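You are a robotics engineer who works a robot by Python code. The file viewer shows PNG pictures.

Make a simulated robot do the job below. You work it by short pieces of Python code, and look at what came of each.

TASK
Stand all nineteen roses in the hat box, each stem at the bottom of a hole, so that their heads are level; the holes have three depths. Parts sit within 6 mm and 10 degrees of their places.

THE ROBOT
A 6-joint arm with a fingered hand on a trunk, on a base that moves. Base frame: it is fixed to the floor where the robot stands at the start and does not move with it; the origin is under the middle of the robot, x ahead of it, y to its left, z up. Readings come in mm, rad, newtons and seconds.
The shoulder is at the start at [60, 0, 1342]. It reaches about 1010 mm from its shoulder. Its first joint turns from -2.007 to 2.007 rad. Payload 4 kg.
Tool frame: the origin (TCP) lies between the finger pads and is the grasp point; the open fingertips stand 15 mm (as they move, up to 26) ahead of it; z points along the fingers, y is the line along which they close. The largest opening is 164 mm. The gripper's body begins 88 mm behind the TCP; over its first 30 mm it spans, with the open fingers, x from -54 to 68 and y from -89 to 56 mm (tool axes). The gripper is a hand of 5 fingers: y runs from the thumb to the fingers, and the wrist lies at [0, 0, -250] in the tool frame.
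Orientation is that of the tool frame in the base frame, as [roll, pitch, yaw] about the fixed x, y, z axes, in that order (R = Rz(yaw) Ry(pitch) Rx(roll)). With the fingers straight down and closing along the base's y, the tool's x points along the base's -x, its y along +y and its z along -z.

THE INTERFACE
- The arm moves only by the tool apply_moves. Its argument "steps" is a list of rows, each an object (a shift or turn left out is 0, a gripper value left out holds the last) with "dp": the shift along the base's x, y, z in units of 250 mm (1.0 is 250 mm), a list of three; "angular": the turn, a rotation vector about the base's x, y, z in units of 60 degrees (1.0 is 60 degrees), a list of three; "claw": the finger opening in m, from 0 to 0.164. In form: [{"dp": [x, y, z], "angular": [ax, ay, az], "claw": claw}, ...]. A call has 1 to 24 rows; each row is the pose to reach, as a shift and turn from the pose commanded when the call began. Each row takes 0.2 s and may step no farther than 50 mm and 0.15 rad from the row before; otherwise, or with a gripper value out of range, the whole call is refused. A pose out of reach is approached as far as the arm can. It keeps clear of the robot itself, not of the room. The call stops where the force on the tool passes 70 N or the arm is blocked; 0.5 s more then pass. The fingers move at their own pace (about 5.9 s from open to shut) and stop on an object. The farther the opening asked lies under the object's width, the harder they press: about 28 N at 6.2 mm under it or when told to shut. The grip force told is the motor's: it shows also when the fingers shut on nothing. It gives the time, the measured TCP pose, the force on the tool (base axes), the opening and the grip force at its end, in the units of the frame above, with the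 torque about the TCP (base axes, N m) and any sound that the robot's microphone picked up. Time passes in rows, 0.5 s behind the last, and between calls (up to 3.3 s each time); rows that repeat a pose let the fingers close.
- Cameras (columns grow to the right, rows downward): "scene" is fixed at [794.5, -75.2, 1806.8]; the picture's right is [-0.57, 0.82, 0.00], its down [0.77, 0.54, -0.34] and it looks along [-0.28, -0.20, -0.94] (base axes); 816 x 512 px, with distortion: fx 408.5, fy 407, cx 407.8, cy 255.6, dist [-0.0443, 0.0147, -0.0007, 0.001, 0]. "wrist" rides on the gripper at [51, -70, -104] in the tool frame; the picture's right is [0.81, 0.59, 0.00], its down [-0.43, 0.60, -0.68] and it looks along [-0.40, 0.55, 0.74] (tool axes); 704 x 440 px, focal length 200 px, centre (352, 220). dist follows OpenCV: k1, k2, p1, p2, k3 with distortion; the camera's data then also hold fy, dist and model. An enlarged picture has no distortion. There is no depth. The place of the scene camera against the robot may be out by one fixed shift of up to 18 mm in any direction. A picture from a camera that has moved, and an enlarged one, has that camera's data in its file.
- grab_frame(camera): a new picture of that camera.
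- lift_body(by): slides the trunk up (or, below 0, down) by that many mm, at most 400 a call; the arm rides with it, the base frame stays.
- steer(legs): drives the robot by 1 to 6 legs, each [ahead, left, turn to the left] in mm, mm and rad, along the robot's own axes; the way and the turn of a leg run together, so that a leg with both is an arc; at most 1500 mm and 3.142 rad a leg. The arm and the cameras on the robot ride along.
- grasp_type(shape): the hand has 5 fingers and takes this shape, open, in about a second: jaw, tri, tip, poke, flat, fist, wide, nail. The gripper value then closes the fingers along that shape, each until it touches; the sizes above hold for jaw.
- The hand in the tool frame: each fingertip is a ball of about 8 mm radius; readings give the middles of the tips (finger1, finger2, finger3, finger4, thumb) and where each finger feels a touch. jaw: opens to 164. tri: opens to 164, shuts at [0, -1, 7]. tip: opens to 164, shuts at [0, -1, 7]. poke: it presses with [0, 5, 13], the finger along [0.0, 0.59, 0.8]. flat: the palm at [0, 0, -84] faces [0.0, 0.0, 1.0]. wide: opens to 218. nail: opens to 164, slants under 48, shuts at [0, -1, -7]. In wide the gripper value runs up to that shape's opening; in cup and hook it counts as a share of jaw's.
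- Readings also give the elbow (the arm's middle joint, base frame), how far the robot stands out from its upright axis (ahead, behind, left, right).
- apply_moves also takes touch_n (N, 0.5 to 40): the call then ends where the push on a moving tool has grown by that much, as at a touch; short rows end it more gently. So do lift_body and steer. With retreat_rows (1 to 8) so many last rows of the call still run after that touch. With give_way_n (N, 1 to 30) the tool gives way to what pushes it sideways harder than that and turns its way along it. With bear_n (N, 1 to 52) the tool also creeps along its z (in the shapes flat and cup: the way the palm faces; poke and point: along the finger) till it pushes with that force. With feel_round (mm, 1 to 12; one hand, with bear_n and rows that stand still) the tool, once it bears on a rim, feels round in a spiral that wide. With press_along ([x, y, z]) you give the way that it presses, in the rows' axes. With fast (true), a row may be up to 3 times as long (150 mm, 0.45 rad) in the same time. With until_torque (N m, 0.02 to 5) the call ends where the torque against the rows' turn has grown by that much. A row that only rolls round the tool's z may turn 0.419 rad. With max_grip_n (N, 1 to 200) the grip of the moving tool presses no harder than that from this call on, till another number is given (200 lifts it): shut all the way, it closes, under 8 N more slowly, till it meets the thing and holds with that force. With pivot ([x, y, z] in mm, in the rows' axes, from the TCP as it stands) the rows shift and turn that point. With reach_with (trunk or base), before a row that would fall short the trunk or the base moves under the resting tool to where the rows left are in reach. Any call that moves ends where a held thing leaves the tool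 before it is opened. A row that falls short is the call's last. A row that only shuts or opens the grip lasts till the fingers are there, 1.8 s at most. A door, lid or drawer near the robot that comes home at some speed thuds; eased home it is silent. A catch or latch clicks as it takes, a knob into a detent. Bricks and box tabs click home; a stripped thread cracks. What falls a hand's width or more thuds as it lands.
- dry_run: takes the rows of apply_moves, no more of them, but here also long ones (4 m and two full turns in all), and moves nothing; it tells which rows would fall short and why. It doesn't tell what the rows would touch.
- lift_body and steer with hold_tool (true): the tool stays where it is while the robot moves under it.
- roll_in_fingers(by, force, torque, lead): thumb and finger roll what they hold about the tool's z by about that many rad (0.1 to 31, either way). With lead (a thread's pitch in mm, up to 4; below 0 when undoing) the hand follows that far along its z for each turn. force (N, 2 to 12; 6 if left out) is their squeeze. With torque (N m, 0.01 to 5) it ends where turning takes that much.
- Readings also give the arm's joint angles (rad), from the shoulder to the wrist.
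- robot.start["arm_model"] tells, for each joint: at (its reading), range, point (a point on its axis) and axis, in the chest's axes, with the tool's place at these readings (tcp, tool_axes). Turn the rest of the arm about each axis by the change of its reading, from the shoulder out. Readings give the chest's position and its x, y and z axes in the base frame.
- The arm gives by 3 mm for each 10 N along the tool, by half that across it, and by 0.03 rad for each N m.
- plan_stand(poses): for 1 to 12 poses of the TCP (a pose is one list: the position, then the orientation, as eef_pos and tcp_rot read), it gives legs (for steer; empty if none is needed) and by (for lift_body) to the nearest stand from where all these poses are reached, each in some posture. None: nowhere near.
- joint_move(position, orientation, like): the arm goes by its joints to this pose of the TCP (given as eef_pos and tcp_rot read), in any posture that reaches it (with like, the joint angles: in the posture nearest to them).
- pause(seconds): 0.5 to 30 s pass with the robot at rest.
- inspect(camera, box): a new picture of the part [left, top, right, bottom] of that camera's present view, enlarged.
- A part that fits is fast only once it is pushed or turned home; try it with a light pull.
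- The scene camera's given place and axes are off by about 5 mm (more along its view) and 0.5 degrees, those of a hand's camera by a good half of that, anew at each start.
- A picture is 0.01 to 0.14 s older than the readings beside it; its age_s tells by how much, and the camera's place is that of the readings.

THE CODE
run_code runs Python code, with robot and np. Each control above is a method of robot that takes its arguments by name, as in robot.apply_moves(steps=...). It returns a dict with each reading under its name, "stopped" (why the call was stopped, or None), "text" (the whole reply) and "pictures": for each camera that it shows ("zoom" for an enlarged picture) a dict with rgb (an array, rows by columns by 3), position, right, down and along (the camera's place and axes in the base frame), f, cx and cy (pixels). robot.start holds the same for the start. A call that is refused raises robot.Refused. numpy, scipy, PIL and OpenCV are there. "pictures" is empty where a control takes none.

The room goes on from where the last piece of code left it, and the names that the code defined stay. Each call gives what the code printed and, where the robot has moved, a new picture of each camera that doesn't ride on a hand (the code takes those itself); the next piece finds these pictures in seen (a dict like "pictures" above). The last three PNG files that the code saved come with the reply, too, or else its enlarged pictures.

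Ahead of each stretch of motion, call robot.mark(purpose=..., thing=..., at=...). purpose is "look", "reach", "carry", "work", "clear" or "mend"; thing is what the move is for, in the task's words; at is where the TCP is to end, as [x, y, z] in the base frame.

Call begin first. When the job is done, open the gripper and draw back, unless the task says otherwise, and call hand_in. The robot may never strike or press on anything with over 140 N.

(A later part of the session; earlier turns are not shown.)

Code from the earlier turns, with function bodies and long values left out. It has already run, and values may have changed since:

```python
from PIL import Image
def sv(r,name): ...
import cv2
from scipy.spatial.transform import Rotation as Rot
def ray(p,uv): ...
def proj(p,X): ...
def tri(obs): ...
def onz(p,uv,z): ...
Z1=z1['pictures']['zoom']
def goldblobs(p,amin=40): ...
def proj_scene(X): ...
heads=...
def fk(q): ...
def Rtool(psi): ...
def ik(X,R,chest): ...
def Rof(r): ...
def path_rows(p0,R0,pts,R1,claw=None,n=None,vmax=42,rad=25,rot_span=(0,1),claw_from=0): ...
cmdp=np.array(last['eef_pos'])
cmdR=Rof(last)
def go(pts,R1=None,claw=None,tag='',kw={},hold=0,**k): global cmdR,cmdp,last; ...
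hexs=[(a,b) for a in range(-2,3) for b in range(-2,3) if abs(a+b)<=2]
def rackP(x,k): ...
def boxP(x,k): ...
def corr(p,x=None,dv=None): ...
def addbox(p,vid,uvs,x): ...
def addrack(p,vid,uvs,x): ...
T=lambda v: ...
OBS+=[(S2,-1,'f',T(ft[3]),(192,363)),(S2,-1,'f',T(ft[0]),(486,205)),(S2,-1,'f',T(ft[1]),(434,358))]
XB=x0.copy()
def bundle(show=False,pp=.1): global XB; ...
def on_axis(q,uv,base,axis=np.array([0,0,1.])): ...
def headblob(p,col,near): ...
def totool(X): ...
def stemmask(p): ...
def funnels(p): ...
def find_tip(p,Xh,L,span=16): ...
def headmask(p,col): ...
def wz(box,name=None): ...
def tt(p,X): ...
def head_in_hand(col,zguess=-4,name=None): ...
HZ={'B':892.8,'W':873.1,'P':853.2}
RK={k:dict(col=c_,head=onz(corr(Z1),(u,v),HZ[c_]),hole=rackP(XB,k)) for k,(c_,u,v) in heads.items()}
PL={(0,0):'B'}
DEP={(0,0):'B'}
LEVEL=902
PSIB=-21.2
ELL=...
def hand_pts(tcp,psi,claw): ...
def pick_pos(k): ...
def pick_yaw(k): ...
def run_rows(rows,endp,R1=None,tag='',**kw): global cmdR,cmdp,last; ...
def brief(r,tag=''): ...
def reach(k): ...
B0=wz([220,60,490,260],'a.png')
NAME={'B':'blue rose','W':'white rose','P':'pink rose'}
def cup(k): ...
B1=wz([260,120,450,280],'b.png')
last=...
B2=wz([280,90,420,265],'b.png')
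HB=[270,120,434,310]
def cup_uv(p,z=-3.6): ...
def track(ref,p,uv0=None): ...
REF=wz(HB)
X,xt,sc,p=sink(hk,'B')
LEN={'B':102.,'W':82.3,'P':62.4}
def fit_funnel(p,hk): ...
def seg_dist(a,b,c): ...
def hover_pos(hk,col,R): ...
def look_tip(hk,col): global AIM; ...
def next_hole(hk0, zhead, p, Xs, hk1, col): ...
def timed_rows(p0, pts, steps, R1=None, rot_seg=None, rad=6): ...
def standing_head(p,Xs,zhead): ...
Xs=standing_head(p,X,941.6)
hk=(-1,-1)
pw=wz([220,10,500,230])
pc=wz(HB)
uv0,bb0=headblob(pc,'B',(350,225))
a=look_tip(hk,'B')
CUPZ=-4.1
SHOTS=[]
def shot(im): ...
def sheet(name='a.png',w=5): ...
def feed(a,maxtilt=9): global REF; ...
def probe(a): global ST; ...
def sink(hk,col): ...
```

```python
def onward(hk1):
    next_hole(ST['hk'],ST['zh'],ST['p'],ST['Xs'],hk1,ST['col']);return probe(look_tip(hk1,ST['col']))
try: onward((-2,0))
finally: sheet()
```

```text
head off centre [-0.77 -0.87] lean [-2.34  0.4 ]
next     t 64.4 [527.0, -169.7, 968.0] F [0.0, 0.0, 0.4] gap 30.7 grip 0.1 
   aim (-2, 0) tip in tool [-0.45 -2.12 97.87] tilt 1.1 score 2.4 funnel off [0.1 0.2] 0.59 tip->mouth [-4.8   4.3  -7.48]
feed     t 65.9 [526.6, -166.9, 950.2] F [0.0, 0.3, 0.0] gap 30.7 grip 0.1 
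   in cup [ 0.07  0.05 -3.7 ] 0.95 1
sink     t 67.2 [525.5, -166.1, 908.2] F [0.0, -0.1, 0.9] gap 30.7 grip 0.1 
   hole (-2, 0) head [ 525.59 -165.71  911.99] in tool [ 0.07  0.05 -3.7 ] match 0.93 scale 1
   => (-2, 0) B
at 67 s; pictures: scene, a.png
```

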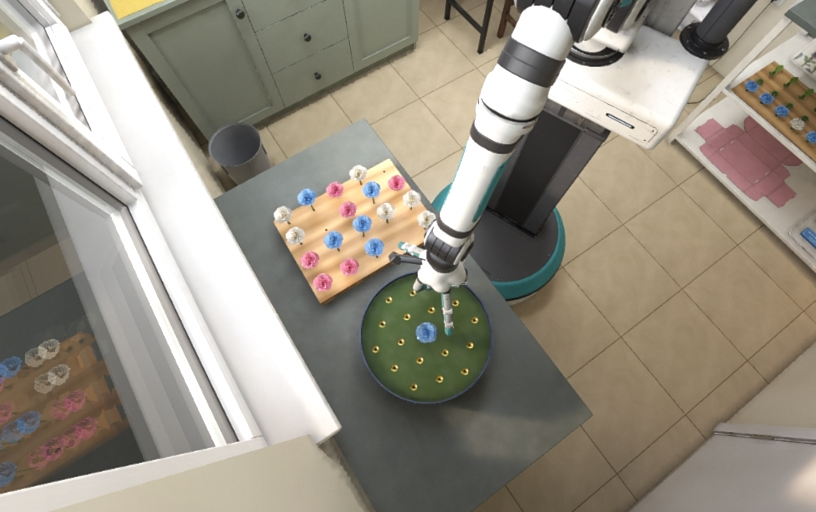

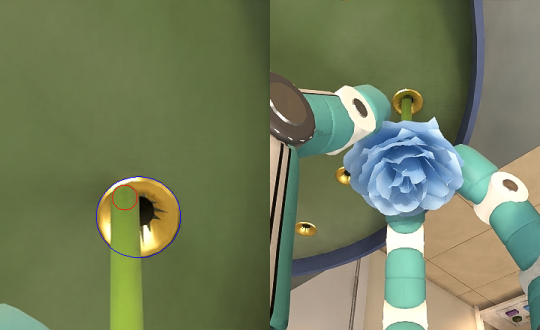

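```python
def head_cut(p,X0):
    q=corr(p);c=proj(q,X0);sc=q['f']/((X0-q['position'])@q['along']);im=np.ascontiguousarray(p['rgb'])
    hull=lambda s:cv2.convexHull(np.round(proj(q,X0+ELL*s)).astype(np.int32))
    m=np.full(im.shape[:2],cv2.GC_BGD,np.uint8)
    for s,val in ((1.27,cv2.GC_PR_BGD),(.97,cv2.GC_PR_FGD),(.66,cv2.GC_FGD)): cv2.fillConvexPoly(m,hull(s),int(val))
    x,y,w,h_=cv2.boundingRect(hull(1.6));x,y=max(x,0),max(y,0);ms=np.ascontiguousarray(m[y:y+h_,x:x+w])
    cv2.grabCut(np.ascontiguousarray(im[y:y+h_,x:x+w]),ms,None,np.zeros((1,65)),np.zeros((1,65)),4,cv2.GC_INIT_WITH_MASK)
    f=cv2.morphologyEx((ms&1).astype(np.uint8),cv2.MORPH_OPEN,np.ones((5,5),np.uint8));cs,_=cv2.findContours(f,cv2.RETR_EXTERNAL,cv2.CHAIN_APPROX_NONE)
    cc=max(cs,key=cv2.contourArea)+[x,y];cc=cc.astype(np.int32);M=cv2.moments(cc);uv=np.array([M['m10'],M['m01']])/M['m00']
    out=im.copy();cv2.drawContours(out,[cc],-1,(255,0,0),1);cv2.circle(out,tuple(int(a) for a in uv),3,(255,0,0),-1)
    return uv,M['m00']/cv2.contourArea(hull(1)),out
def release(hk,col):
    P=cmdp+[0,0,24];robot.mark(purpose='clear',thing=NAME[col],at=P.tolist())
    run_rows([{'dp':[0,0,dz/250],'claw':.048} for dz in (.7,2.2,4.5,8,16,24)],P,tag='release')
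    p=wz([270,110,434,280]);h=boxP(XB,hk);uv,ar,im=head_cut(p,np.r_[h[:2],LEVEL]);X=on_axis(corr(p),uv,h);shot(im)
    print('   placed',hk,col,'head z',round(X[2],1),'area',round(ar,2));PL[hk]=col
    assert abs(X[2]-LEVEL)<5,'head not level'
def pick_pos(k):
    v=RK[k];return np.r_[v['head'][:2]-[0,.4],v['head'][2]+CUPZ-3.5]
def reach(k):
    global HP
    psi,cl=pick_yaw(k);P=pick_pos(k);print('pick',k,RK[k]['col'],psi,round(cl,1))
    robot.mark(purpose='reach',thing=NAME[RK[k]['col']],at=P.tolist())
    rows=path_rows(cmdp,cmdR,[np.r_[cmdp[:2],950],np.r_[P[:2],942],P],Rtool(psi),53,rad=22,rot_span=(.05,.8))
    run_rows(rows,P,Rtool(psi),'reach')
    p=wz(HB);uv,ar,im=head_cut(p,RK[k]['head']);shot(im);X=onz(corr(p),uv,RK[k]['head'][2]+(p['tcp'][2]-last['eef_pos'][2])/2)
    HP=dict(k=k,e=(X-p['tcp'])[:2],ar=ar,p=p,es=(RK[k]['head']-(p['tcp']+np.array(last['eef_pos']))/2))
    print('   head off centre: wrist',HP['e'],'scene',HP['es'],'area',round(ar,2))
for k_,v in RK.items(): c_,u_,v_=heads[k_];v['head']=onz(corr(Z1),(u_,v_),HZ[c_]);v['hole']=rackP(XB,k_)
try:
    release((-2,0),'B');reach((1,1))
finally: sheet()
```

```text
release  t 69.2 [525.6, -166.7, 931.3] F [-0.4, -0.8, -0.8] gap 47.5 grip 0.0 
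   placed (-2, 0) B head z 901.7 area 0.91
pick (1, 1) B -21.2 3.8
reach    t 74.3 [412.4, -441.4, 884.9] F [-0.6, -0.3, 0.7] gap 51.9 grip 0.0 
   head off centre: wrist [-1.23 -0.38] scene [-0.81 -0.95  6.84] area 0.91
at 74 s; pictures: scene, a.png
```

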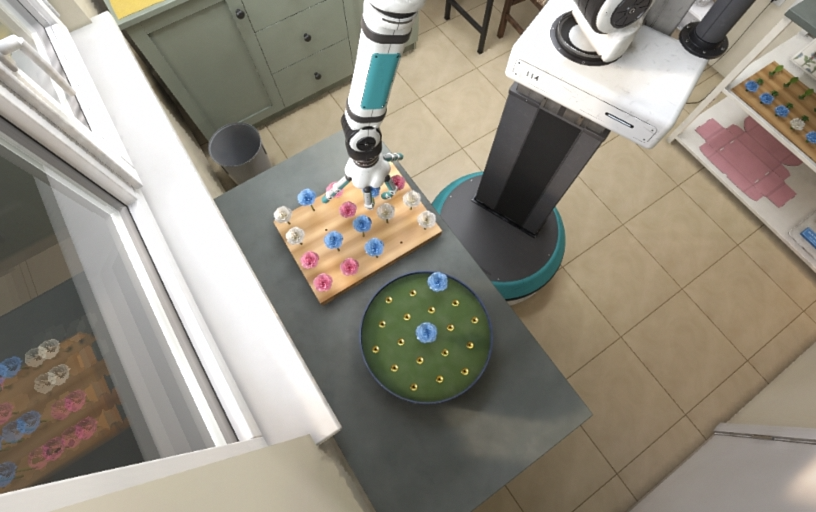

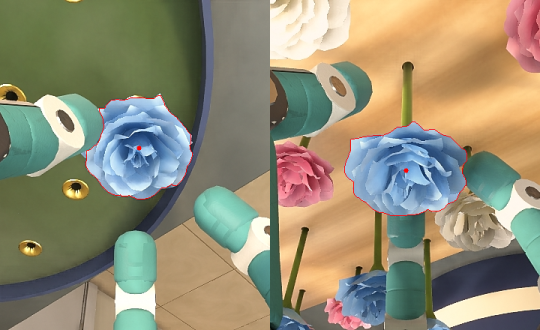

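```python
OFFB=np.array([.6,.6,1.2])
def fetch(hk):
    k=HP['k'];col=RK[k]['col'];assert .78<HP['ar']<1.03 and np.linalg.norm(HP['e']-HP['es'][:2])<2.8,'check the head'
    e=.75*HP['e']+.25*HP['es'][:2];P=cmdp+np.r_[e,0];dp=(P-cmdp)/250
    run_rows([{'dp':(dp*t).tolist(),'claw':.0305} for t in (.6,1,1)],P,tag='cup')
    lean=(RK[k]['head']-RK[k]['hole'])[:2];c=P[:2]-lean*.9;R1=Rtool(PSIB);H=hover_pos(hk,col,R1)-OFFB;tz=LEN[col]+CUPZ
    del RK[k]
    tops=[884]+[v['head'][2]+12 for v in RK.values() if seg_dist(c,H[:2],v['head'][:2])<60]+[LEVEL+12 for q in PL if seg_dist(c,H[:2],boxP(XB,q)[:2])<58]
    zt=max(tops)+tz+12
    pts=[P+[0,0,7],np.r_[c,P[2]+15],np.r_[c,P[2]+27],np.r_[c,zt],np.r_[H[:2],zt],H]
    robot.mark(purpose='carry',thing=NAME[col],at=H.tolist())
    run_rows(timed_rows(cmdp,pts,[4,5,10,35,42,22],R1,4,rad=[2,2,2,22,20]),H,R1,'carry')
    return look_tip(hk,col)
try:
    a=fetch((0,-2));probe(a)
finally: sheet()
```

```text
cup      t 76.2 [411.8, -443.6, 886.3] F [0.7, -0.4, -1.1] gap 30.9 grip 3.7 
carry    t 81.1 [615.4, -243.8, 970.5] F [-0.3, -0.4, -0.4] gap 29.9 grip 1.1 
   aim (0, -2) tip in tool [ 1.92 -2.39 97.85] tilt 1.5 score 2.42 funnel off [ 2.4 -0.3] 0.58 tip->mouth [ 6.5   2.83 -9.19]
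feed     t 83.0 [618.6, -242.6, 950.6] F [-1.2, 0.2, -0.9] gap 29.9 grip 0.7 
   in cup [ 0.07  0.05 -3.7 ] 0.89 1
sink     t 84.2 [619.4, -241.7, 912.6] F [0.6, -0.6, 0.1] gap 30.7 grip 0.1 {'stopped': 'stopped in row 5: the held thing left the tool; the commanded pose is now the measured one', 'stopped in row 5': 'the held thing left the tool; the commanded pose is now the measured one'}
Traceback (most recent call last):
  File "code48", line 16, in <module>
    a=fetch((0,-2));probe(a)
                    ~~~~~^^^
  File "code45", line 21, in probe
    feed(a);hk,col=a['hk'],a['col'];X,xt,sc,p=sink(hk,col);shot(p['rgb'])
                                              ~~~~^^^^^^^^
  File "code45", line 29, in sink
    run_rows(path_rows(cmdp,cmdR,[P],None,n=max(3,int(np.sqrt(abs(P[2]-cmdp[2]))*.8))),P,tag='sink')
    ~~~~~~~~^^^^^^^^^^^^^^^^^^^^^^^^^^^^^^^^^^^^^^^^^^^^^^^^^^^^^^^^^^^^^^^^^^^^^^^^^^^^^^^^^^^^^^^^
  File "code30", line 20, in run_rows
    if last['stopped']: raise RuntimeError(last['stopped'])
                        ^^^^^^^^^^^^^^^^^^^^^^^^^^^^^^^^^^^
RuntimeError: stopped in row 5: the held thing left the tool; the commanded pose is now the measured one
at 84 s; pictures: scene, a.png
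```

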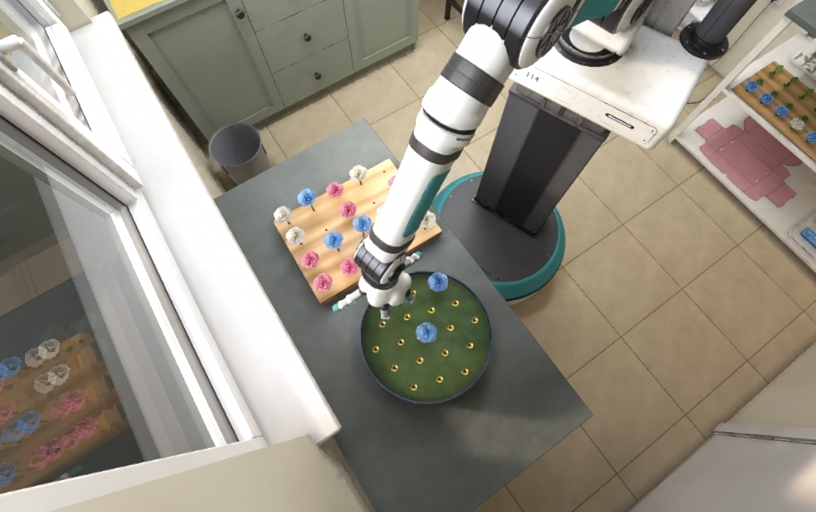

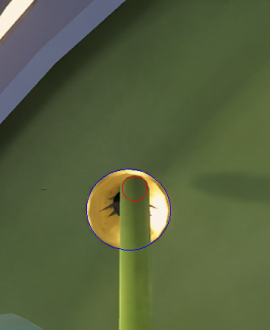

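```python
def judge(hk,col):
    global ST
    p=wz(HB);X,xt,sc,s=track(REF,p);print('   hole',hk,'head',X,'in tool',xt,'match',sc,'scale',s);shot(p['rgb'])
    order='BWP';n=0 if xt[2]>CUPZ-2.5 and X[2]<917 else 1 if 917.5<X[2]<929 else 2 if 934<X[2]<950 else None
    assert n is not None and sc>.42,'depth unclear'
    DEP[hk]=order[order.index(col)+n];zh=LEVEL+19.8*n;print('   =>',hk,DEP[hk])
    ST=dict(hk=hk,zh=zh,p=p,Xs=standing_head(p,X,zh),col=col);return n
def probe(a):
    feed(a);hk,col=a['hk'],a['col'];P=np.r_[cmdp[:2],cmdp[2]+909-(REF['tcp'][2]+last['eef_pos'][2])/2]
    if P[2]<cmdp[2]-3:
        robot.mark(purpose='carry',thing=NAME[col],at=P.tolist())
        try: run_rows(path_rows(cmdp,cmdR,[P],None,n=max(3,int(np.sqrt(abs(P[2]-cmdp[2]))*.8))),P,tag='sink')
        except RuntimeError as e:
            if 'left the tool' not in str(e): raise
    return judge(hk,col)
try: judge((0,-2),'B');print(last['tcp_rot'],last['fingertips'])
finally: sheet()
```

```text
hole (0, -2) head [ 619.75 -241.31  939.73] in tool [  0.6    0.42 -27.77] match 0.62 scale 1.16
   => (0, -2) P
[-3.139, -0.001, 2.771] [[111.4, -36.5, -8.2], [12.9, 18.0, 6.4], [-13.4, 19.1, 6.4], [-110.7, -36.5, -8.8], [-0.5, -23.9, 6.1]]
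at 84 s; pictures: a.png
```

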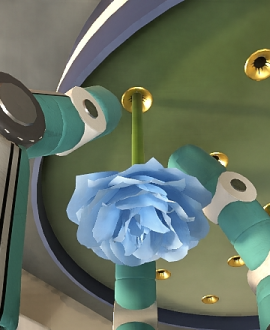

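```python
ORDER=[(0,-1),(1,-2),(2,-2),(1,-1),(2,-1),(2,0),(1,0),(1,1),(0,2),(0,1),(-1,2),(-2,2),(-1,1),(-2,1)]
def nextunk(): return [k for k in ORDER if k not in DEP][0]
def judge(hk,col):
    global ST
    p=wz(HB);X,xt,sc,s=track(REF,p);print('   hole',hk,'head',X,'in tool',xt,'match',sc,'scale',s)
    order='BWP';n=0 if xt[2]>CUPZ-2.5 and X[2]<917 else 1 if 917.5<X[2]<929 else 2 if 934<X[2]<950 else None
    if n is None or sc<.42: shot(p['rgb']);raise RuntimeError('depth unclear')
    DEP[hk]=order[order.index(col)+n];zh=LEVEL+19.8*n+(p['tcp'][2]-last['eef_pos'][2])/2;Xs=standing_head(p,X,zh)
    if n:
        uv,ar,im=head_cut(p,Xs);Xc=onz(corr(p),uv,zh);shot(im);print('   standing: template',tt(p,Xs),'outline',tt(p,Xc),round(ar,2))
        if .78<ar<1.03 and np.linalg.norm(Xc-Xs)<3: Xs=.6*Xc+.4*Xs
    else: shot(p['rgb'])
    print('   =>',hk,DEP[hk]);ST=dict(hk=hk,zh=zh,p=p,Xs=Xs,col=col);return n
try:
    judge((0,-2),'B')
    for i in range(3):
        if onward(nextunk())==0: break
finally: sheet()
```

```text
hole (0, -2) head [ 619.75 -241.31  939.73] in tool [  0.6    0.42 -27.77] match 0.62 scale 1.16
   standing: template [  2.34  -2.06 -29.32] outline [  2.56  -1.19 -29.32] 0.95
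   => (0, -2) P
   head off centre [-2.83 -0.51] lean [-1.12 -0.46]
next     t 86.8 [624.7, -185.9, 971.4] F [-0.6, 0.6, -1.1] gap 30.7 grip 0.1 
   aim (0, -1) tip in tool [-1.17  1.5  97.88] tilt 0.9 score 2.36 funnel off [ 2.  -0.9] 0.6 tip->mouth [ 2.63  2.18 -9.7 ]
feed     t 88.4 [628.5, -183.3, 948.6] F [-0.4, 0.4, -0.6] gap 30.7 grip 0.0 
   in cup [ 0.07  0.05 -3.7 ] 0.93 1
sink     t 89.9 [629.8, -182.7, 909.5] F [-0.6, 0.5, 0.6] gap 30.7 grip 0.0 
   hole (0, -1) head [ 629.17 -183.97  917.2 ] in tool [-0.73 -0.54 -7.16] match 0.92 scale 1.05
Traceback (most recent call last):
  File "code50", line 18, in <module>
    if onward(nextunk())==0: break
       ~~~~~~^^^^^^^^^^^
  File "code46", line 3, in onward
    next_hole(ST['hk'],ST['zh'],ST['p'],ST['Xs'],hk1,ST['col']);return probe(look_tip(hk1,ST['col']))
                                                                       ~~~~~^^^^^^^^^^^^^^^^^^^^^^^^^
  File "code49", line 16, in probe
    return judge(hk,col)
  File "code50", line 8, in judge
    if n is None or sc<.42: shot(p['rgb']);raise RuntimeError('depth unclear')
                                           ^^^^^^^^^^^^^^^^^^^^^^^^^^^^^^^^^^^
RuntimeError: depth unclear
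at 90 s; pictures: scene, a.png
```

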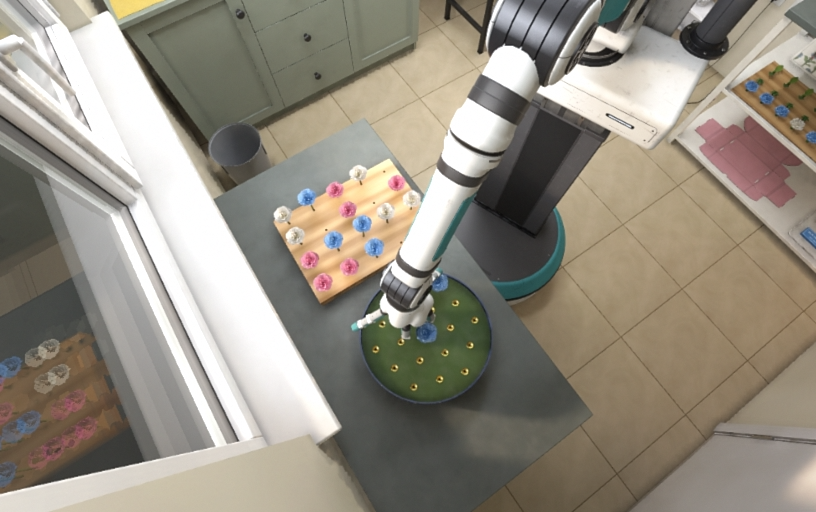

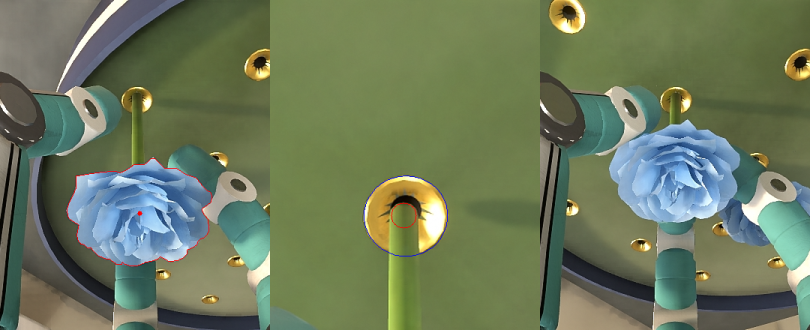

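```python
def judge(hk,col):
    global ST
    p=wz(HB);X,xt,sc,s=track(REF,p);print('   hole',hk,'head',X,'in tool',xt,'match',sc,'scale',s)
    order='BWP';n=0 if xt[2]>CUPZ-1.5 and s==1 and X[2]<917 else 1 if 915<X[2]<929 and (s>1 or xt[2]<-9) else 2 if 933<X[2]<951 else None
    if n is None or sc<.42: shot(p['rgb']);raise RuntimeError('depth unclear')
    DEP[hk]=order[order.index(col)+n];zh=LEVEL+19.8*n+(p['tcp'][2]-last['eef_pos'][2])/2;Xs=standing_head(p,X,zh)
    if n:
        uv,ar,im=head_cut(p,Xs);Xc=onz(corr(p),uv,zh);shot(im);print('   standing: template',tt(p,Xs),'outline',tt(p,Xc),round(ar,2))
        if .78<ar<1.03 and np.linalg.norm(Xc-Xs)<2: Xs=.5*Xc+.5*Xs
    else: shot(p['rgb'])
    print('   =>',hk,DEP[hk]);ST=dict(hk=hk,zh=zh,p=p,Xs=Xs,col=col);return n
try:
    judge((0,-1),'B')
    for i in range(3):
        if onward(nextunk())==0: break
finally: sheet()
```

```text
hole (0, -1) head [ 629.17 -183.97  917.2 ] in tool [-0.73 -0.54 -7.16] match 0.92 scale 1.05
   standing: template [  2.04  -4.18 -12.02] outline [  2.59  -3.43 -12.02] 0.93
   => (0, -1) W
   head off centre [-3.52 -2.67] lean [-2.86 -3.07]
next     t 92.3 [671.2, -223.1, 970.4] F [-0.9, -0.1, 0.1] gap 30.8 grip 0.1 
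   aim (1, -2) tip in tool [-1.19 -0.1  97.89] tilt 0.6 score 2.18 funnel off [1.3 1.6] 0.59 tip->mouth [ 3.47  2.45 -9.71]
feed     t 93.8 [674.1, -220.5, 948.7] F [0.5, -0.5, 0.8] gap 30.8 grip 0.1 
   in cup [ 0.07  0.05 -3.7 ] 0.95 1
sink     t 95.1 [675.0, -219.7, 907.9] F [-0.7, 0.0, 0.3] gap 30.8 grip 0.0 
   hole (1, -2) head [ 675.02 -220.16  911.56] in tool [ 0.07  0.05 -3.7 ] match 0.94 scale 1
   => (1, -2) B
at 95 s; pictures: scene, a.png
```

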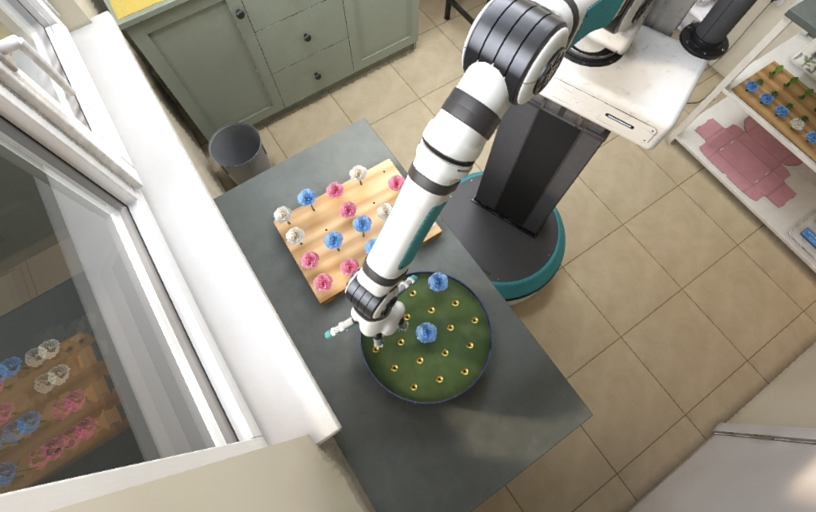

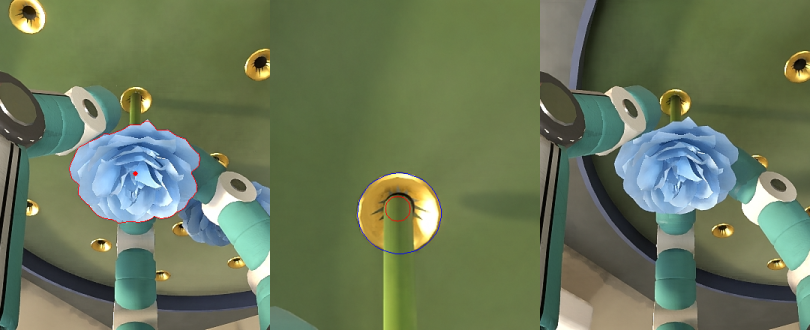

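```python
def pick_pos(k):
    v=RK[k];return np.r_[v['head'][:2]-[.5,.6],v['head'][2]+CUPZ-5.5]
try:
    release((1,-2),'B');reach((2,2));n=probe(fetch(nextunk()))
    for i in range(2):
        if n==0: break
        n=onward(nextunk())
finally: sheet()
```

```text
release  t 97.2 [675.5, -221.6, 933.6] F [0.0, -0.2, -0.7] gap 48.8 grip 0.0 
   placed (1, -2) B head z 904.4 area 0.88
pick (2, 2) B -21.2 4.3
reach    t 100.1 [501.5, -406.2, 883.4] F [-0.3, -0.2, 0.3] gap 53.4 grip 0.0 
   head off centre: wrist [0.47 1.58] scene [0.84 1.99 9.43] area 0.94
cup      t 101.2 [503.0, -405.1, 883.1] F [0.0, 0.5, -0.2] gap 32.6 grip 0.0 
carry    t 105.7 [726.8, -203.4, 969.0] F [-0.2, 0.8, 0.2] gap 28.9 grip 0.1 
   aim (2, -2) tip in tool [-1.93 -1.07 97.88] tilt 1.1 score 2.13 funnel off [1.2 0. ] 0.52 tip->mouth [ 3.47  6.1  -7.35]
feed     t 107.1 [732.4, -199.3, 950.3] F [-0.4, -0.6, -0.5] gap 28.9 grip 0.0 
   in cup [  8.44   4.84 -33.13] 0.23 1.05
Traceback (most recent call last):
  File "code52", line 5, in <module>
    release((1,-2),'B');reach((2,2));n=probe(fetch(nextunk()))
                                       ~~~~~^^^^^^^^^^^^^^^^^^
  File "code49", line 10, in probe
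    feed(a);hk,col=a['hk'],a['col'];P=np.r_[cmdp[:2],cmdp[2]+909-(REF['tcp'][2]+last['eef_pos'][2])/2]
    ~~~~^^^
  File "code45", line 17, in feed
    if not(xt[2]>CUPZ-4 and np.hypot(*xt[:2])<4 and sc>.5): shot(p['rgb']);raise RuntimeError('stem did not slide in')
                                                                           ^^^^^^^^^^^^^^^^^^^^^^^^^^^^^^^^^^^^^^^^^^^
RuntimeError: stem did not slide in
at 107 s; pictures: scene, a.png
```

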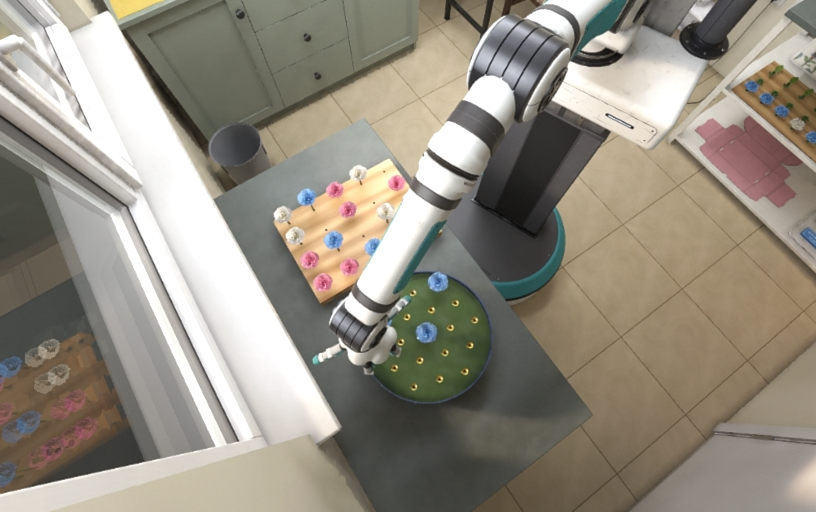

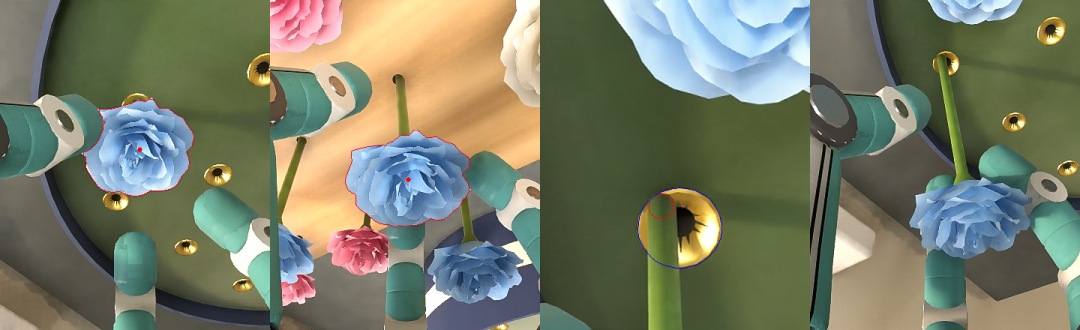

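```python
A1=wz([322,135,382,173],'a.png');B2=wz(HB,'b.png');print(last['text']);print(AIM['p']['tcp'],A1['tcp'],fit_funnel(A1,(2,-2)),AIM['F'],cmdp)
```

```text
time_s: 107.1
eef_pos: [732.4, -199.3, 950.3]
tcp_rot: [-3.139, -0.001, 2.771]
ft_force: [-0.4, -0.6, -0.5]
wrist_torque: [0.02, 0.03, 0.02]
finger_gap: 28.9
gripper_force: 0.0
shape: tip
fingertips: [[111.6, -36.3, -9.8], [13.9, 19.4, 7.2], [-14.2, 19.1, 6.8], [-110.5, -36.0, -7.5], [0.1, -22.6, 7.6]]
joint angles: [0.058, 1.215, 0.0, 1.042, -0.002, 0.883, -1.257]
elbow: [396.1, -179.6, 1428.3]
joints allow a turn about the tool's z of: [4.189, -1.745]
trunk travel left (down, up): [-870.0, 120.0]
robot x, y, heading: [-9.8, -158.0, -0.002]
stands out: [847.0, 313.0, 308.0, 308.0]
chest position: [-6.6, -158.3, 1342.3]
chest axes: [[1.0, 0.0, -0.0025], [0.0, 1.0, -0.0007], [0.0025, 0.0007, 1.0]]
[ 726.88 -203.4   968.36] [ 732.6  -198.51  949.68] (array([ 731.43, -199.13,  865.64]), 0.7594351768493652) [ 731.73 -199.43  865.64] [ 731.53 -198.18  950.14]
at 107 s; pictures: a.png, b.png
```

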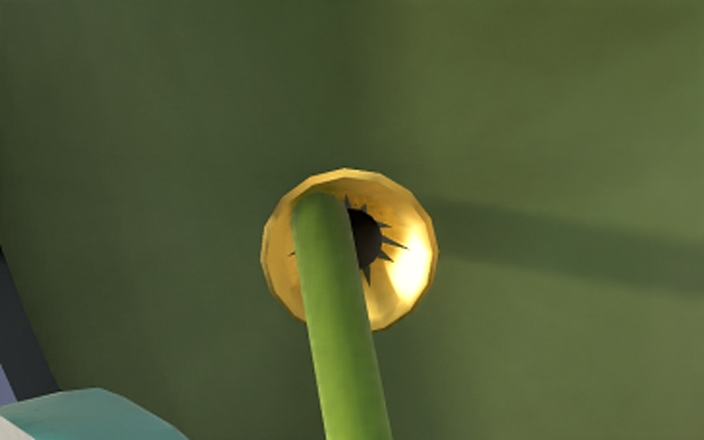

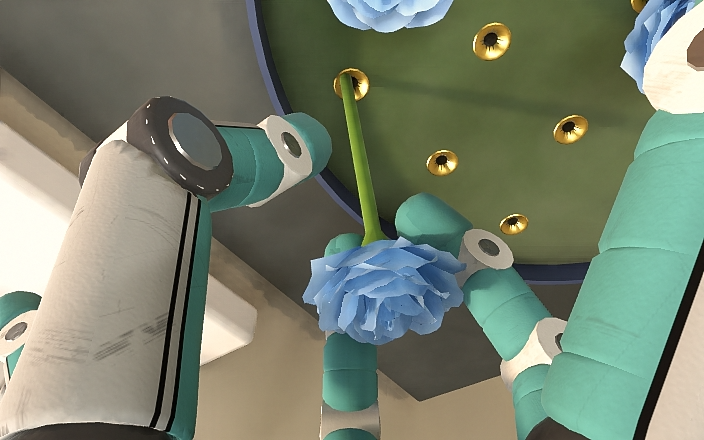

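```python
hk=(2,-2);Xt=onz(corr(A1),(321,222),866.2);o,d=ray(corr(B2),(385,290));m=(Xt-o)@d;t=m-np.sqrt(102**2-(np.sum((Xt-o)**2)-m*m));Xh=o+t*d
print(tt(B2,Xt),tt(B2,Xh),(467-303)/B2['f']*((Xh-o)@B2['along']))
e=Xh-B2['tcp']+[0,0,CUPZ];P1=cmdp+e*[.93,.93,1];P2=P1+[0,0,8]
robot.mark(purpose='mend',thing='blue rose',at=P2.tolist())
run_rows(timed_rows(cmdp,[P1,P2],[4,4],rad=1),P2,tag='recup')
a=look_tip(hk,'B');shot(a['im']);shot(wz(HB)['rgb']);sheet()
```

```text
[ 0.8  -4.73 83.5 ] [ -1.01  18.56 -15.79] 48.33997081900291
recup    t 109.1 [737.7, -184.2, 969.5] F [-0.4, -0.1, -0.2] gap 28.9 grip 0.0 
   aim (2, -2) tip in tool [ 2.19 -9.65 97.42] tilt 4.9 score 0.83 funnel off [ 0.7 -0.1] 0.71 tip->mouth [-1.88 -7.34 -8.36]
at 109 s; pictures: scene, a.png
```

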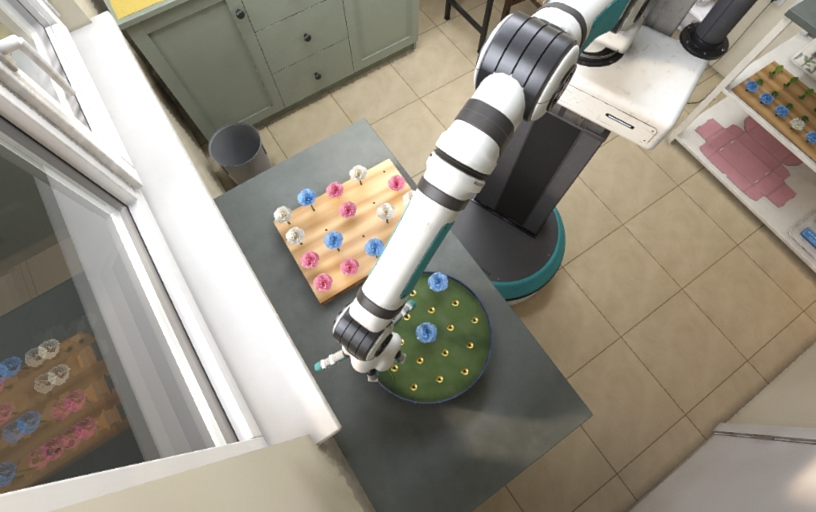

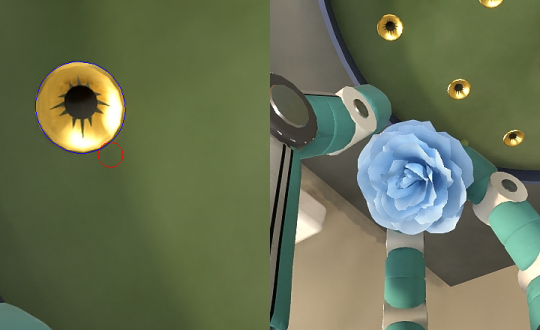

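```python
r=robot.pause(seconds=1);last=r;brief(r);print(r['fingertips'])
B2=wz([280,150,430,290],'a.png')
S6=sv(robot.inspect(camera='scene',box=[305,295,449,385]),'b.png')
```

```text
t 110.1 [737.9, -184.0, 969.9] F [0.8, -0.4, -0.5] gap 28.9 grip 0.1 
[[111.6, -36.3, -9.8], [13.9, 19.4, 7.2], [-14.2, 19.1, 6.8], [-109.4, -34.8, -7.9], [0.1, -22.6, 7.6]]
at 110 s; pictures: scene, a.png, b.png
```

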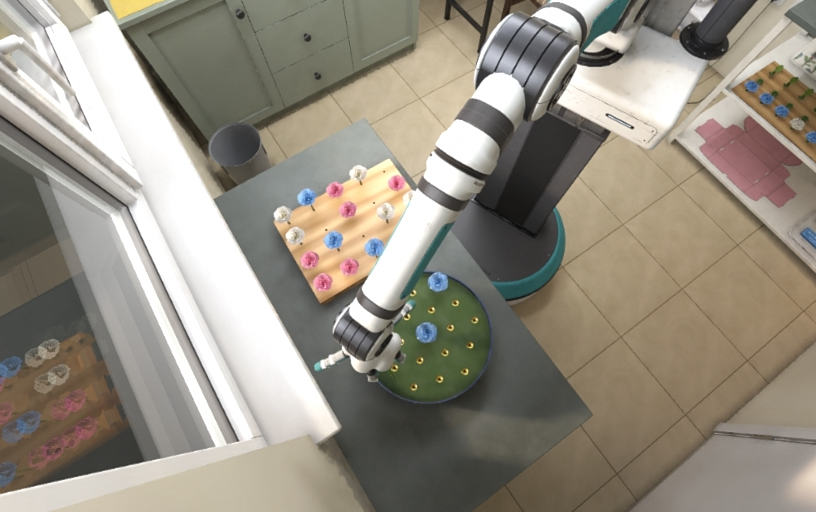

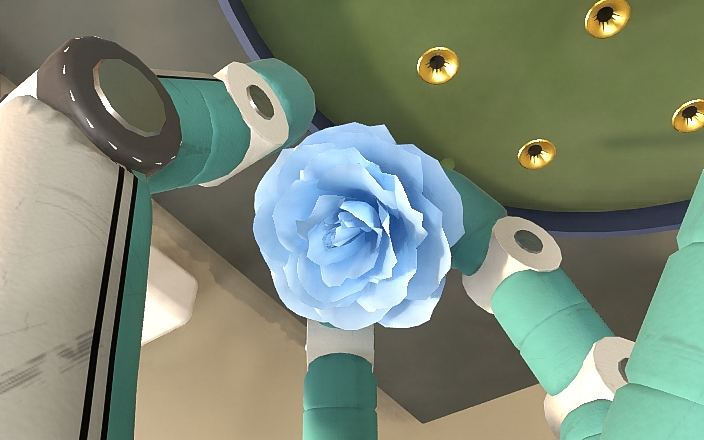

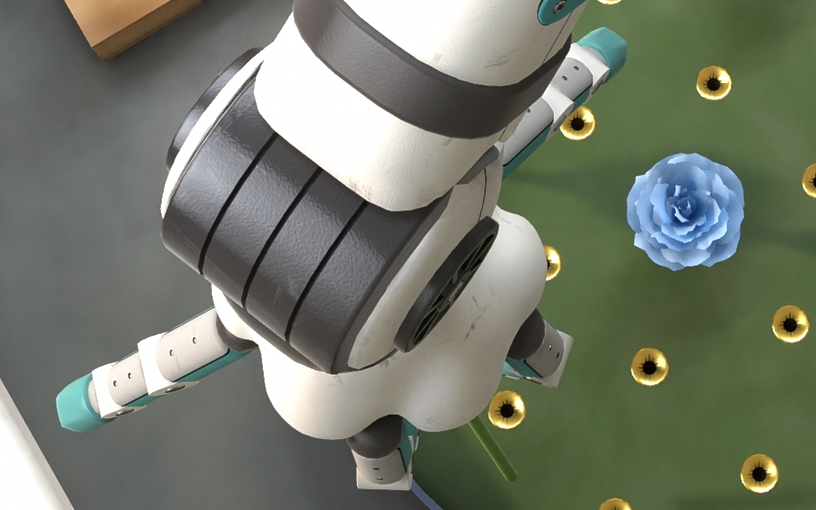

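```python
Xt,e=tri([(corr(B2),(447,165)),(corr(S6),(510,474))]);print('tip',Xt,e,tt(B2,Xt))
o,d=ray(corr(B2),(358,227));m=(Xt-o)@d;t=m-np.sqrt(102**2-(np.sum((Xt-o)**2)-m*m));Xh=o+t*d
print('head',Xh,tt(B2,Xh),(464-253)/B2['f']*((Xh-o)@B2['along']),np.degrees(np.arccos((Xh-Xt)[2]/102)))
B3=wz([315,160,405,225],'a.png')
for k_ in hexs: print(k_,boxP(XB,k_)[:2],end='; ')
print('rim',tri([(corr(B2),(600,228)),(corr(B2),(600,229))]) if 0 else '')
```

```text
tip [ 760.76 -123.34  890.66] [0.3, 0.3] [ 1.51 64.35 78.49]
head [ 740.5  -178.16  974.25] [ 0.49  5.68 -4.95] 45.94171204567033 34.95862691512039
(-2, 0) [ 525.5 -166.2]; (-2, 1) [ 535.09 -107.01]; (-2, 2) [544.69 -47.82]; (-1, -1) [ 571.96 -204.1 ]; (-1, 0) [ 581.55 -144.91]; (-1, 1) [591.15 -85.73]; (-1, 2) [600.74 -26.54]; (0, -2) [ 618.42 -242.  ]; (0, -1) [ 628.02 -182.82]; (0, 0) [ 637.61 -123.63]; (0, 1) [647.21 -64.44]; (0, 2) [656.8   -5.25]; (1, -2) [ 674.48 -220.72]; (1, -1) [ 684.07 -161.53]; (1, 0) [ 693.67 -102.34]; (1, 1) [703.26 -43.16]; (2, -2) [ 730.53 -199.43]; (2, -1) [ 740.13 -140.25]; (2, 0) [749.72 -81.06]; rim
at 110 s; pictures: a.png
```

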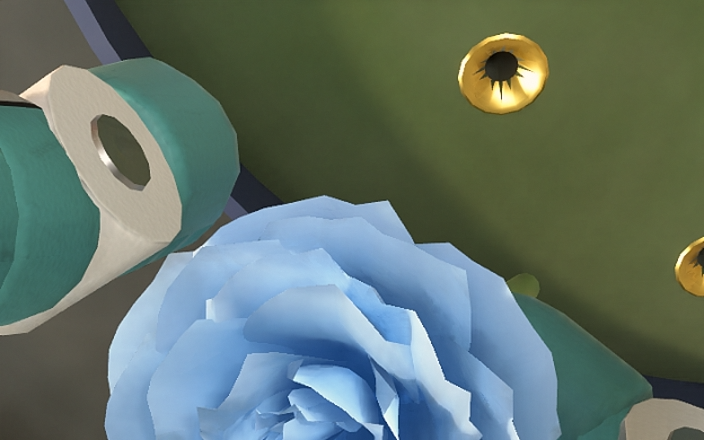

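```python
robot.mark(purpose='mend',thing='blue rose',at=cmdp.tolist())
r=robot.apply_moves(steps=[{'claw':.024}]);last=r;brief(r);print(r['fingertips'])
B2=wz([280,120,430,290],'a.png')
S6=sv(robot.inspect(camera='scene',box=[305,295,449,385]),'b.png')
```

```text
t 111.0 [737.9, -184.0, 969.9] F [-0.7, 0.4, -0.4] gap 26.5 grip 6.2 {'touch': [None, [5.7, 13.4, 1.4], [-3.9, 12.0, 1.2], None, None]}
[[103.3, -33.8, -3.6], [9.5, 13.4, 3.5], [-9.2, 12.3, 4.1], [-98.6, -32.5, 0.2], [0.2, -15.7, 3.3]]
at 111 s; pictures: scene, a.png, b.png
```

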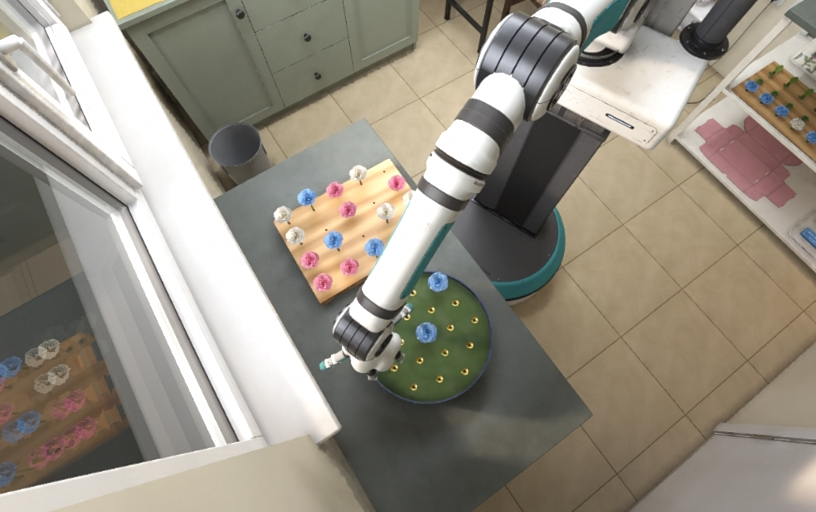

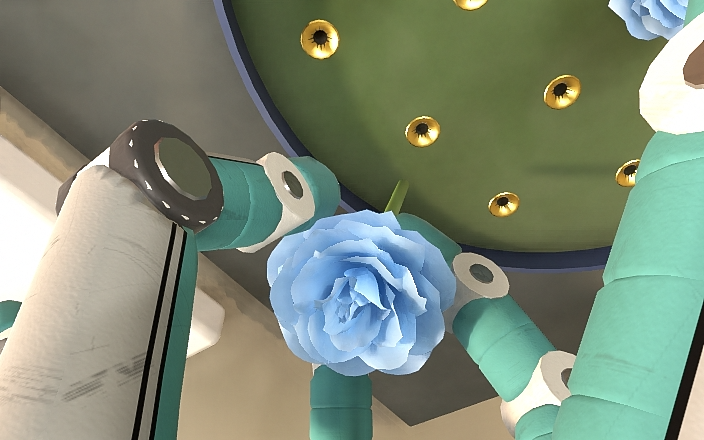

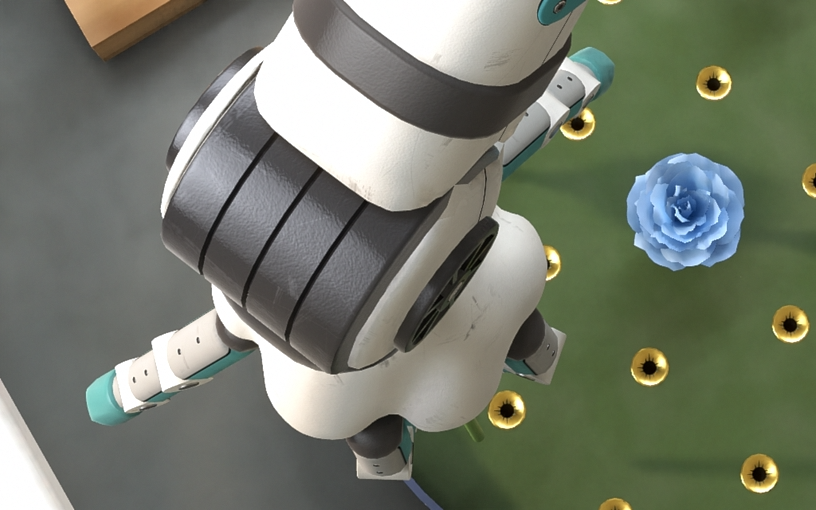

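```python
def pose2(pw,tw,hw,ps,ts,L=102):
    Xt,e=tri([(corr(pw),tw),(corr(ps),ts)]);o,d=ray(corr(pw),hw);m=(Xt-o)@d;Xh=o+d*(m-np.sqrt(L**2-(np.sum((Xt-o)**2)-m*m)))
    print('tip',Xt,e,tt(pw,Xt),'head',tt(pw,Xh),'tilt',np.degrees(np.arccos((Xh-Xt)[2]/L)));return Xt,Xh
Xt,Xh=pose2(B2,(402.5,186),(362,293),S6,(477,434))
r=robot.pause(seconds=2);last=r;brief(r);print(r['fingertips'])
B2=wz([280,120,430,290],'a.png')
S6=sv(robot.inspect(camera='scene',box=[305,295,449,385]),'b.png')
```

```text
tip [ 755.75 -142.49  890.62] [0.3, 0.3] [-0.8  44.58 78.49] head [  1.66   5.85 -15.85] tilt 22.206433709511693
         t 113.0 [737.9, -184.0, 969.9] F [0.3, 0.4, -0.6] gap 24.3 grip 0.0 
[[109.1, -35.1, -7.9], [12.3, 14.5, 7.0], [-10.8, 14.3, 5.9], [-110.5, -36.1, -9.4], [0.1, -19.3, 6.3]]
at 113 s; pictures: scene, a.png, b.png
```

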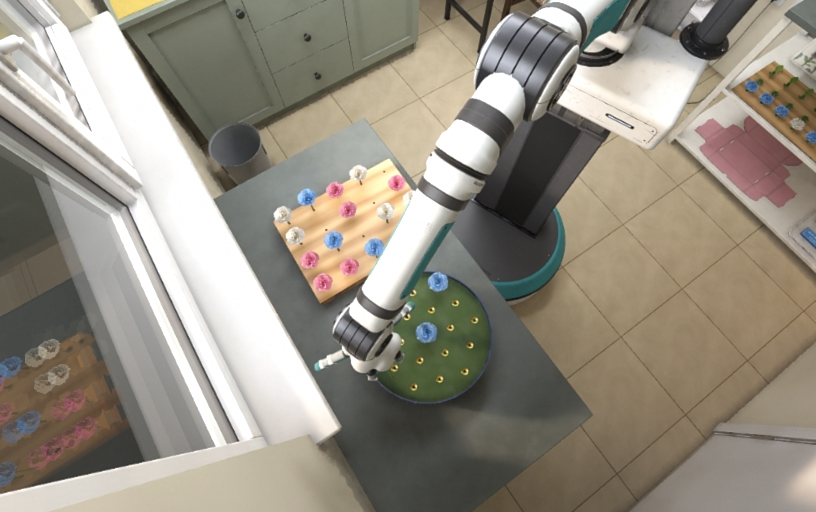

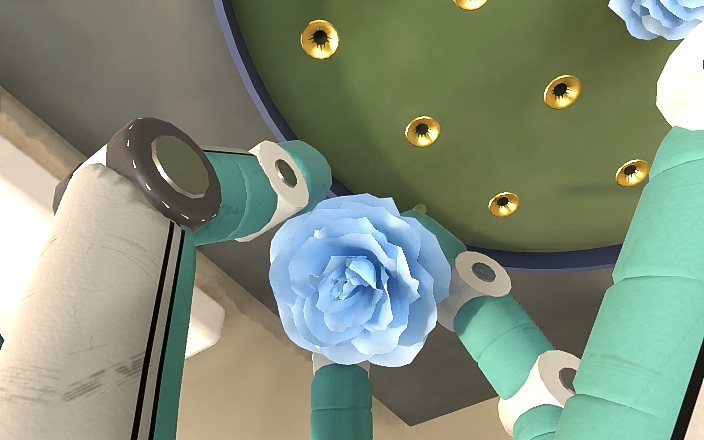

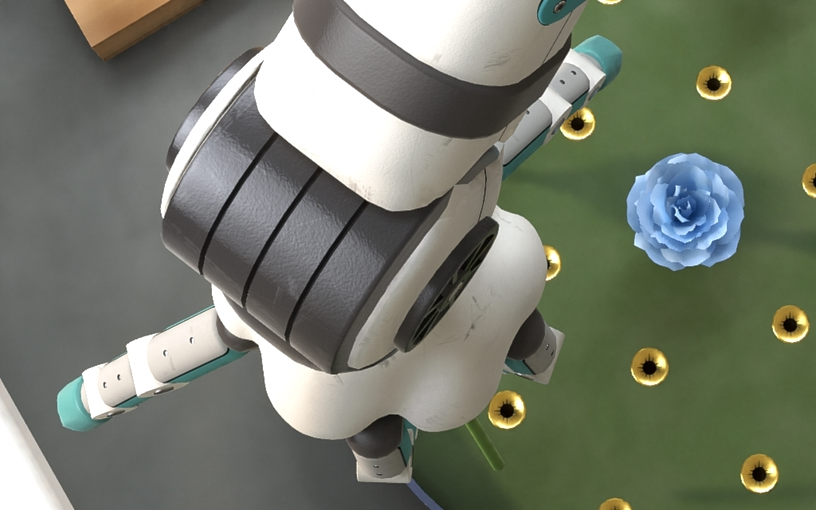

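```python
robot.mark(purpose='mend',thing='blue rose',at=cmdp.tolist())
r=robot.apply_moves(steps=[{'claw':0.0}]*2,max_grip_n=6);last=r;brief(r);print(r['fingertips'])
r=robot.pause(seconds=1.5);last=r;brief(r);print(r['fingertips'])
B2=wz([280,120,430,290],'a.png')
S6=sv(robot.inspect(camera='scene',box=[305,295,449,385]),'b.png')
```

```text
t 114.7 [737.9, -184.0, 969.9] F [1.0, 0.7, -0.5] gap 10.1 grip 5.8 {'touch': [None, [4.9, 10.8, 1.1], [-6.2, 10.8, 1.2], None, [-1.1, -15.2, -12.8]]}
[[101.2, -32.9, -0.5], [8.9, 9.0, 5.7], [-9.3, 8.8, 6.4], [-101.1, -32.3, -1.2], [0.2, -10.1, 5.0]]
         t 116.2 [737.9, -184.0, 969.9] F [0.2, -0.2, 0.1] gap 9.5 grip 6.1 {'touch': [None, [5.3, 11.0, 2.7], [-5.4, 11.7, 2.1], None, [-0.1, -14.6, -12.1]]}
[[89.3, -29.5, 4.7], [8.9, 9.0, 5.7], [-7.9, 9.0, 5.4], [-89.3, -28.5, 5.3], [0.2, -10.1, 5.0]]
at 116 s; pictures: scene, a.png, b.png
```

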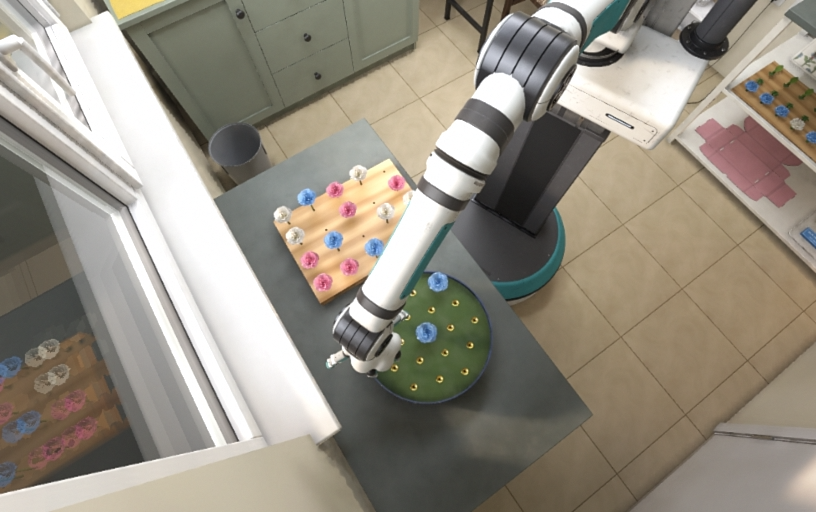

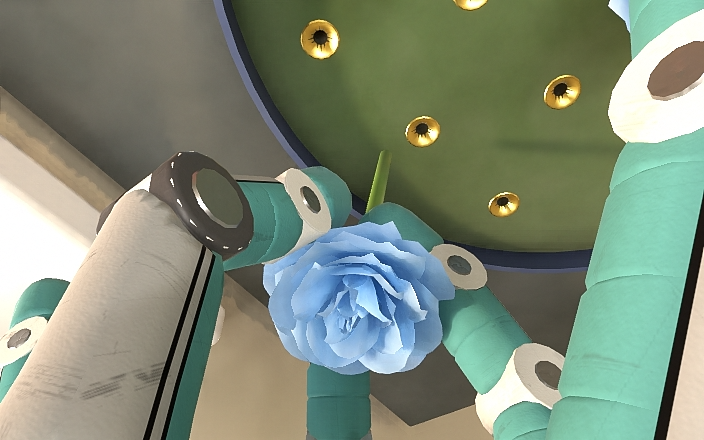

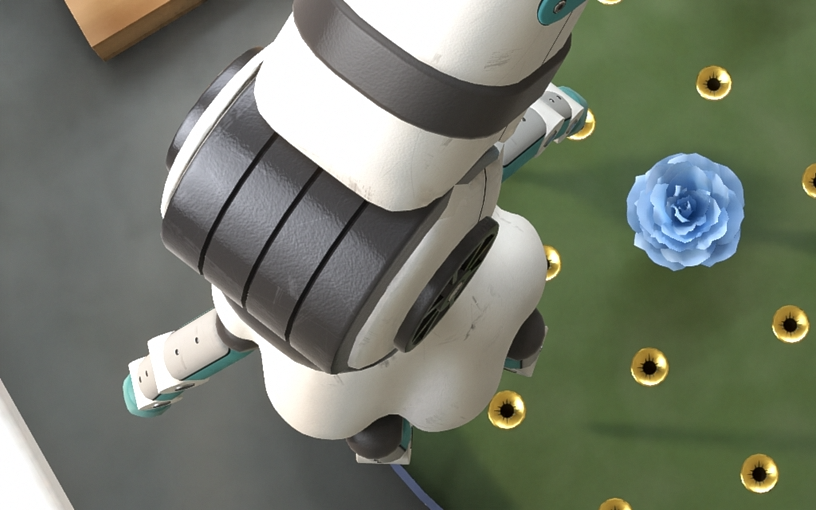

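```python
def ray_tool(p,uv):
    o,d=ray(corr(p),uv);return tt(p,o),p['R'].T@d
A1=wz([330,155,410,205],'a.png')
for uv in [(358,298),(385,157),(374,205)]:
    o,d=ray_tool(B2,uv);print([o+d*(x-o[0])/d[0] for x in (-1,0,1)])
for hk_ in [(2,-2),(1,-1),(2,-1),(1,0)]:
    R1=cmdR@Rot.from_euler('x',15,degrees=True).as_matrix();P=boxP(XB,hk_)-R1@[0,31,82]
    print(hk_,R1@[0,np.sin(.26),np.cos(.26)],P,[ik(P+[0,0,dz],R1,np.array([-8,-159,1342])) for dz in (15,-20)])
```

```text
[array([ -1.  ,   7.98, -14.45]), array([  0.  ,   6.49, -16.14]), array([  1.  ,   4.99, -17.84])]
[array([-1.  , 31.37, 84.25]), array([ 0.  , 29.44, 80.72]), array([ 1.  , 27.51, 77.18])]
[array([-1.  , 19.39, 37.52]), array([ 0.  , 17.68, 34.86]), array([ 1.  , 15.98, 32.2 ])]
(2, -2) [-0. -0. -1.] [ 727.38 -207.56  952.87] [(array([-0.02,  1.26,  0.93, -0.28,  1.07, -1.04]), np.float64(1.2066994115862815e-13)), (array([-0.02,  1.34,  0.88, -0.28,  1.04, -1.03]), np.float64(7.534286993925472e-12))]
(1, -1) [-0. -0. -1.] [ 680.92 -169.66  952.87] [(array([-0.07,  1.12,  1.21, -0.29,  0.94, -0.94]), np.float64(2.5549347923135702e-12)), (array([-0.07,  1.2 ,  1.17, -0.3 ,  0.91, -0.93]), np.float64(1.462425529141428e-11))]
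(2, -1) [-0. -0. -1.] [ 736.97 -148.38  952.87] [(array([-0.1 ,  1.31,  0.83, -0.26,  1.13, -0.98]), np.float64(1.743036558775193e-13)), (array([-0.1 ,  1.39,  0.77, -0.26,  1.12, -0.97]), np.float64(5.689226498792171e-13))]
(1, 0) [-0. -0. -1.] [ 690.51 -110.47  952.87] [(array([-0.16,  1.17,  1.12, -0.27,  1.01, -0.88]), np.float64(3.19593815718412e-13)), (array([-0.16,  1.24,  1.07, -0.27,  0.98, -0.87]), np.float64(4.505312880661768e-13))]
at 116 s; pictures: a.png
```

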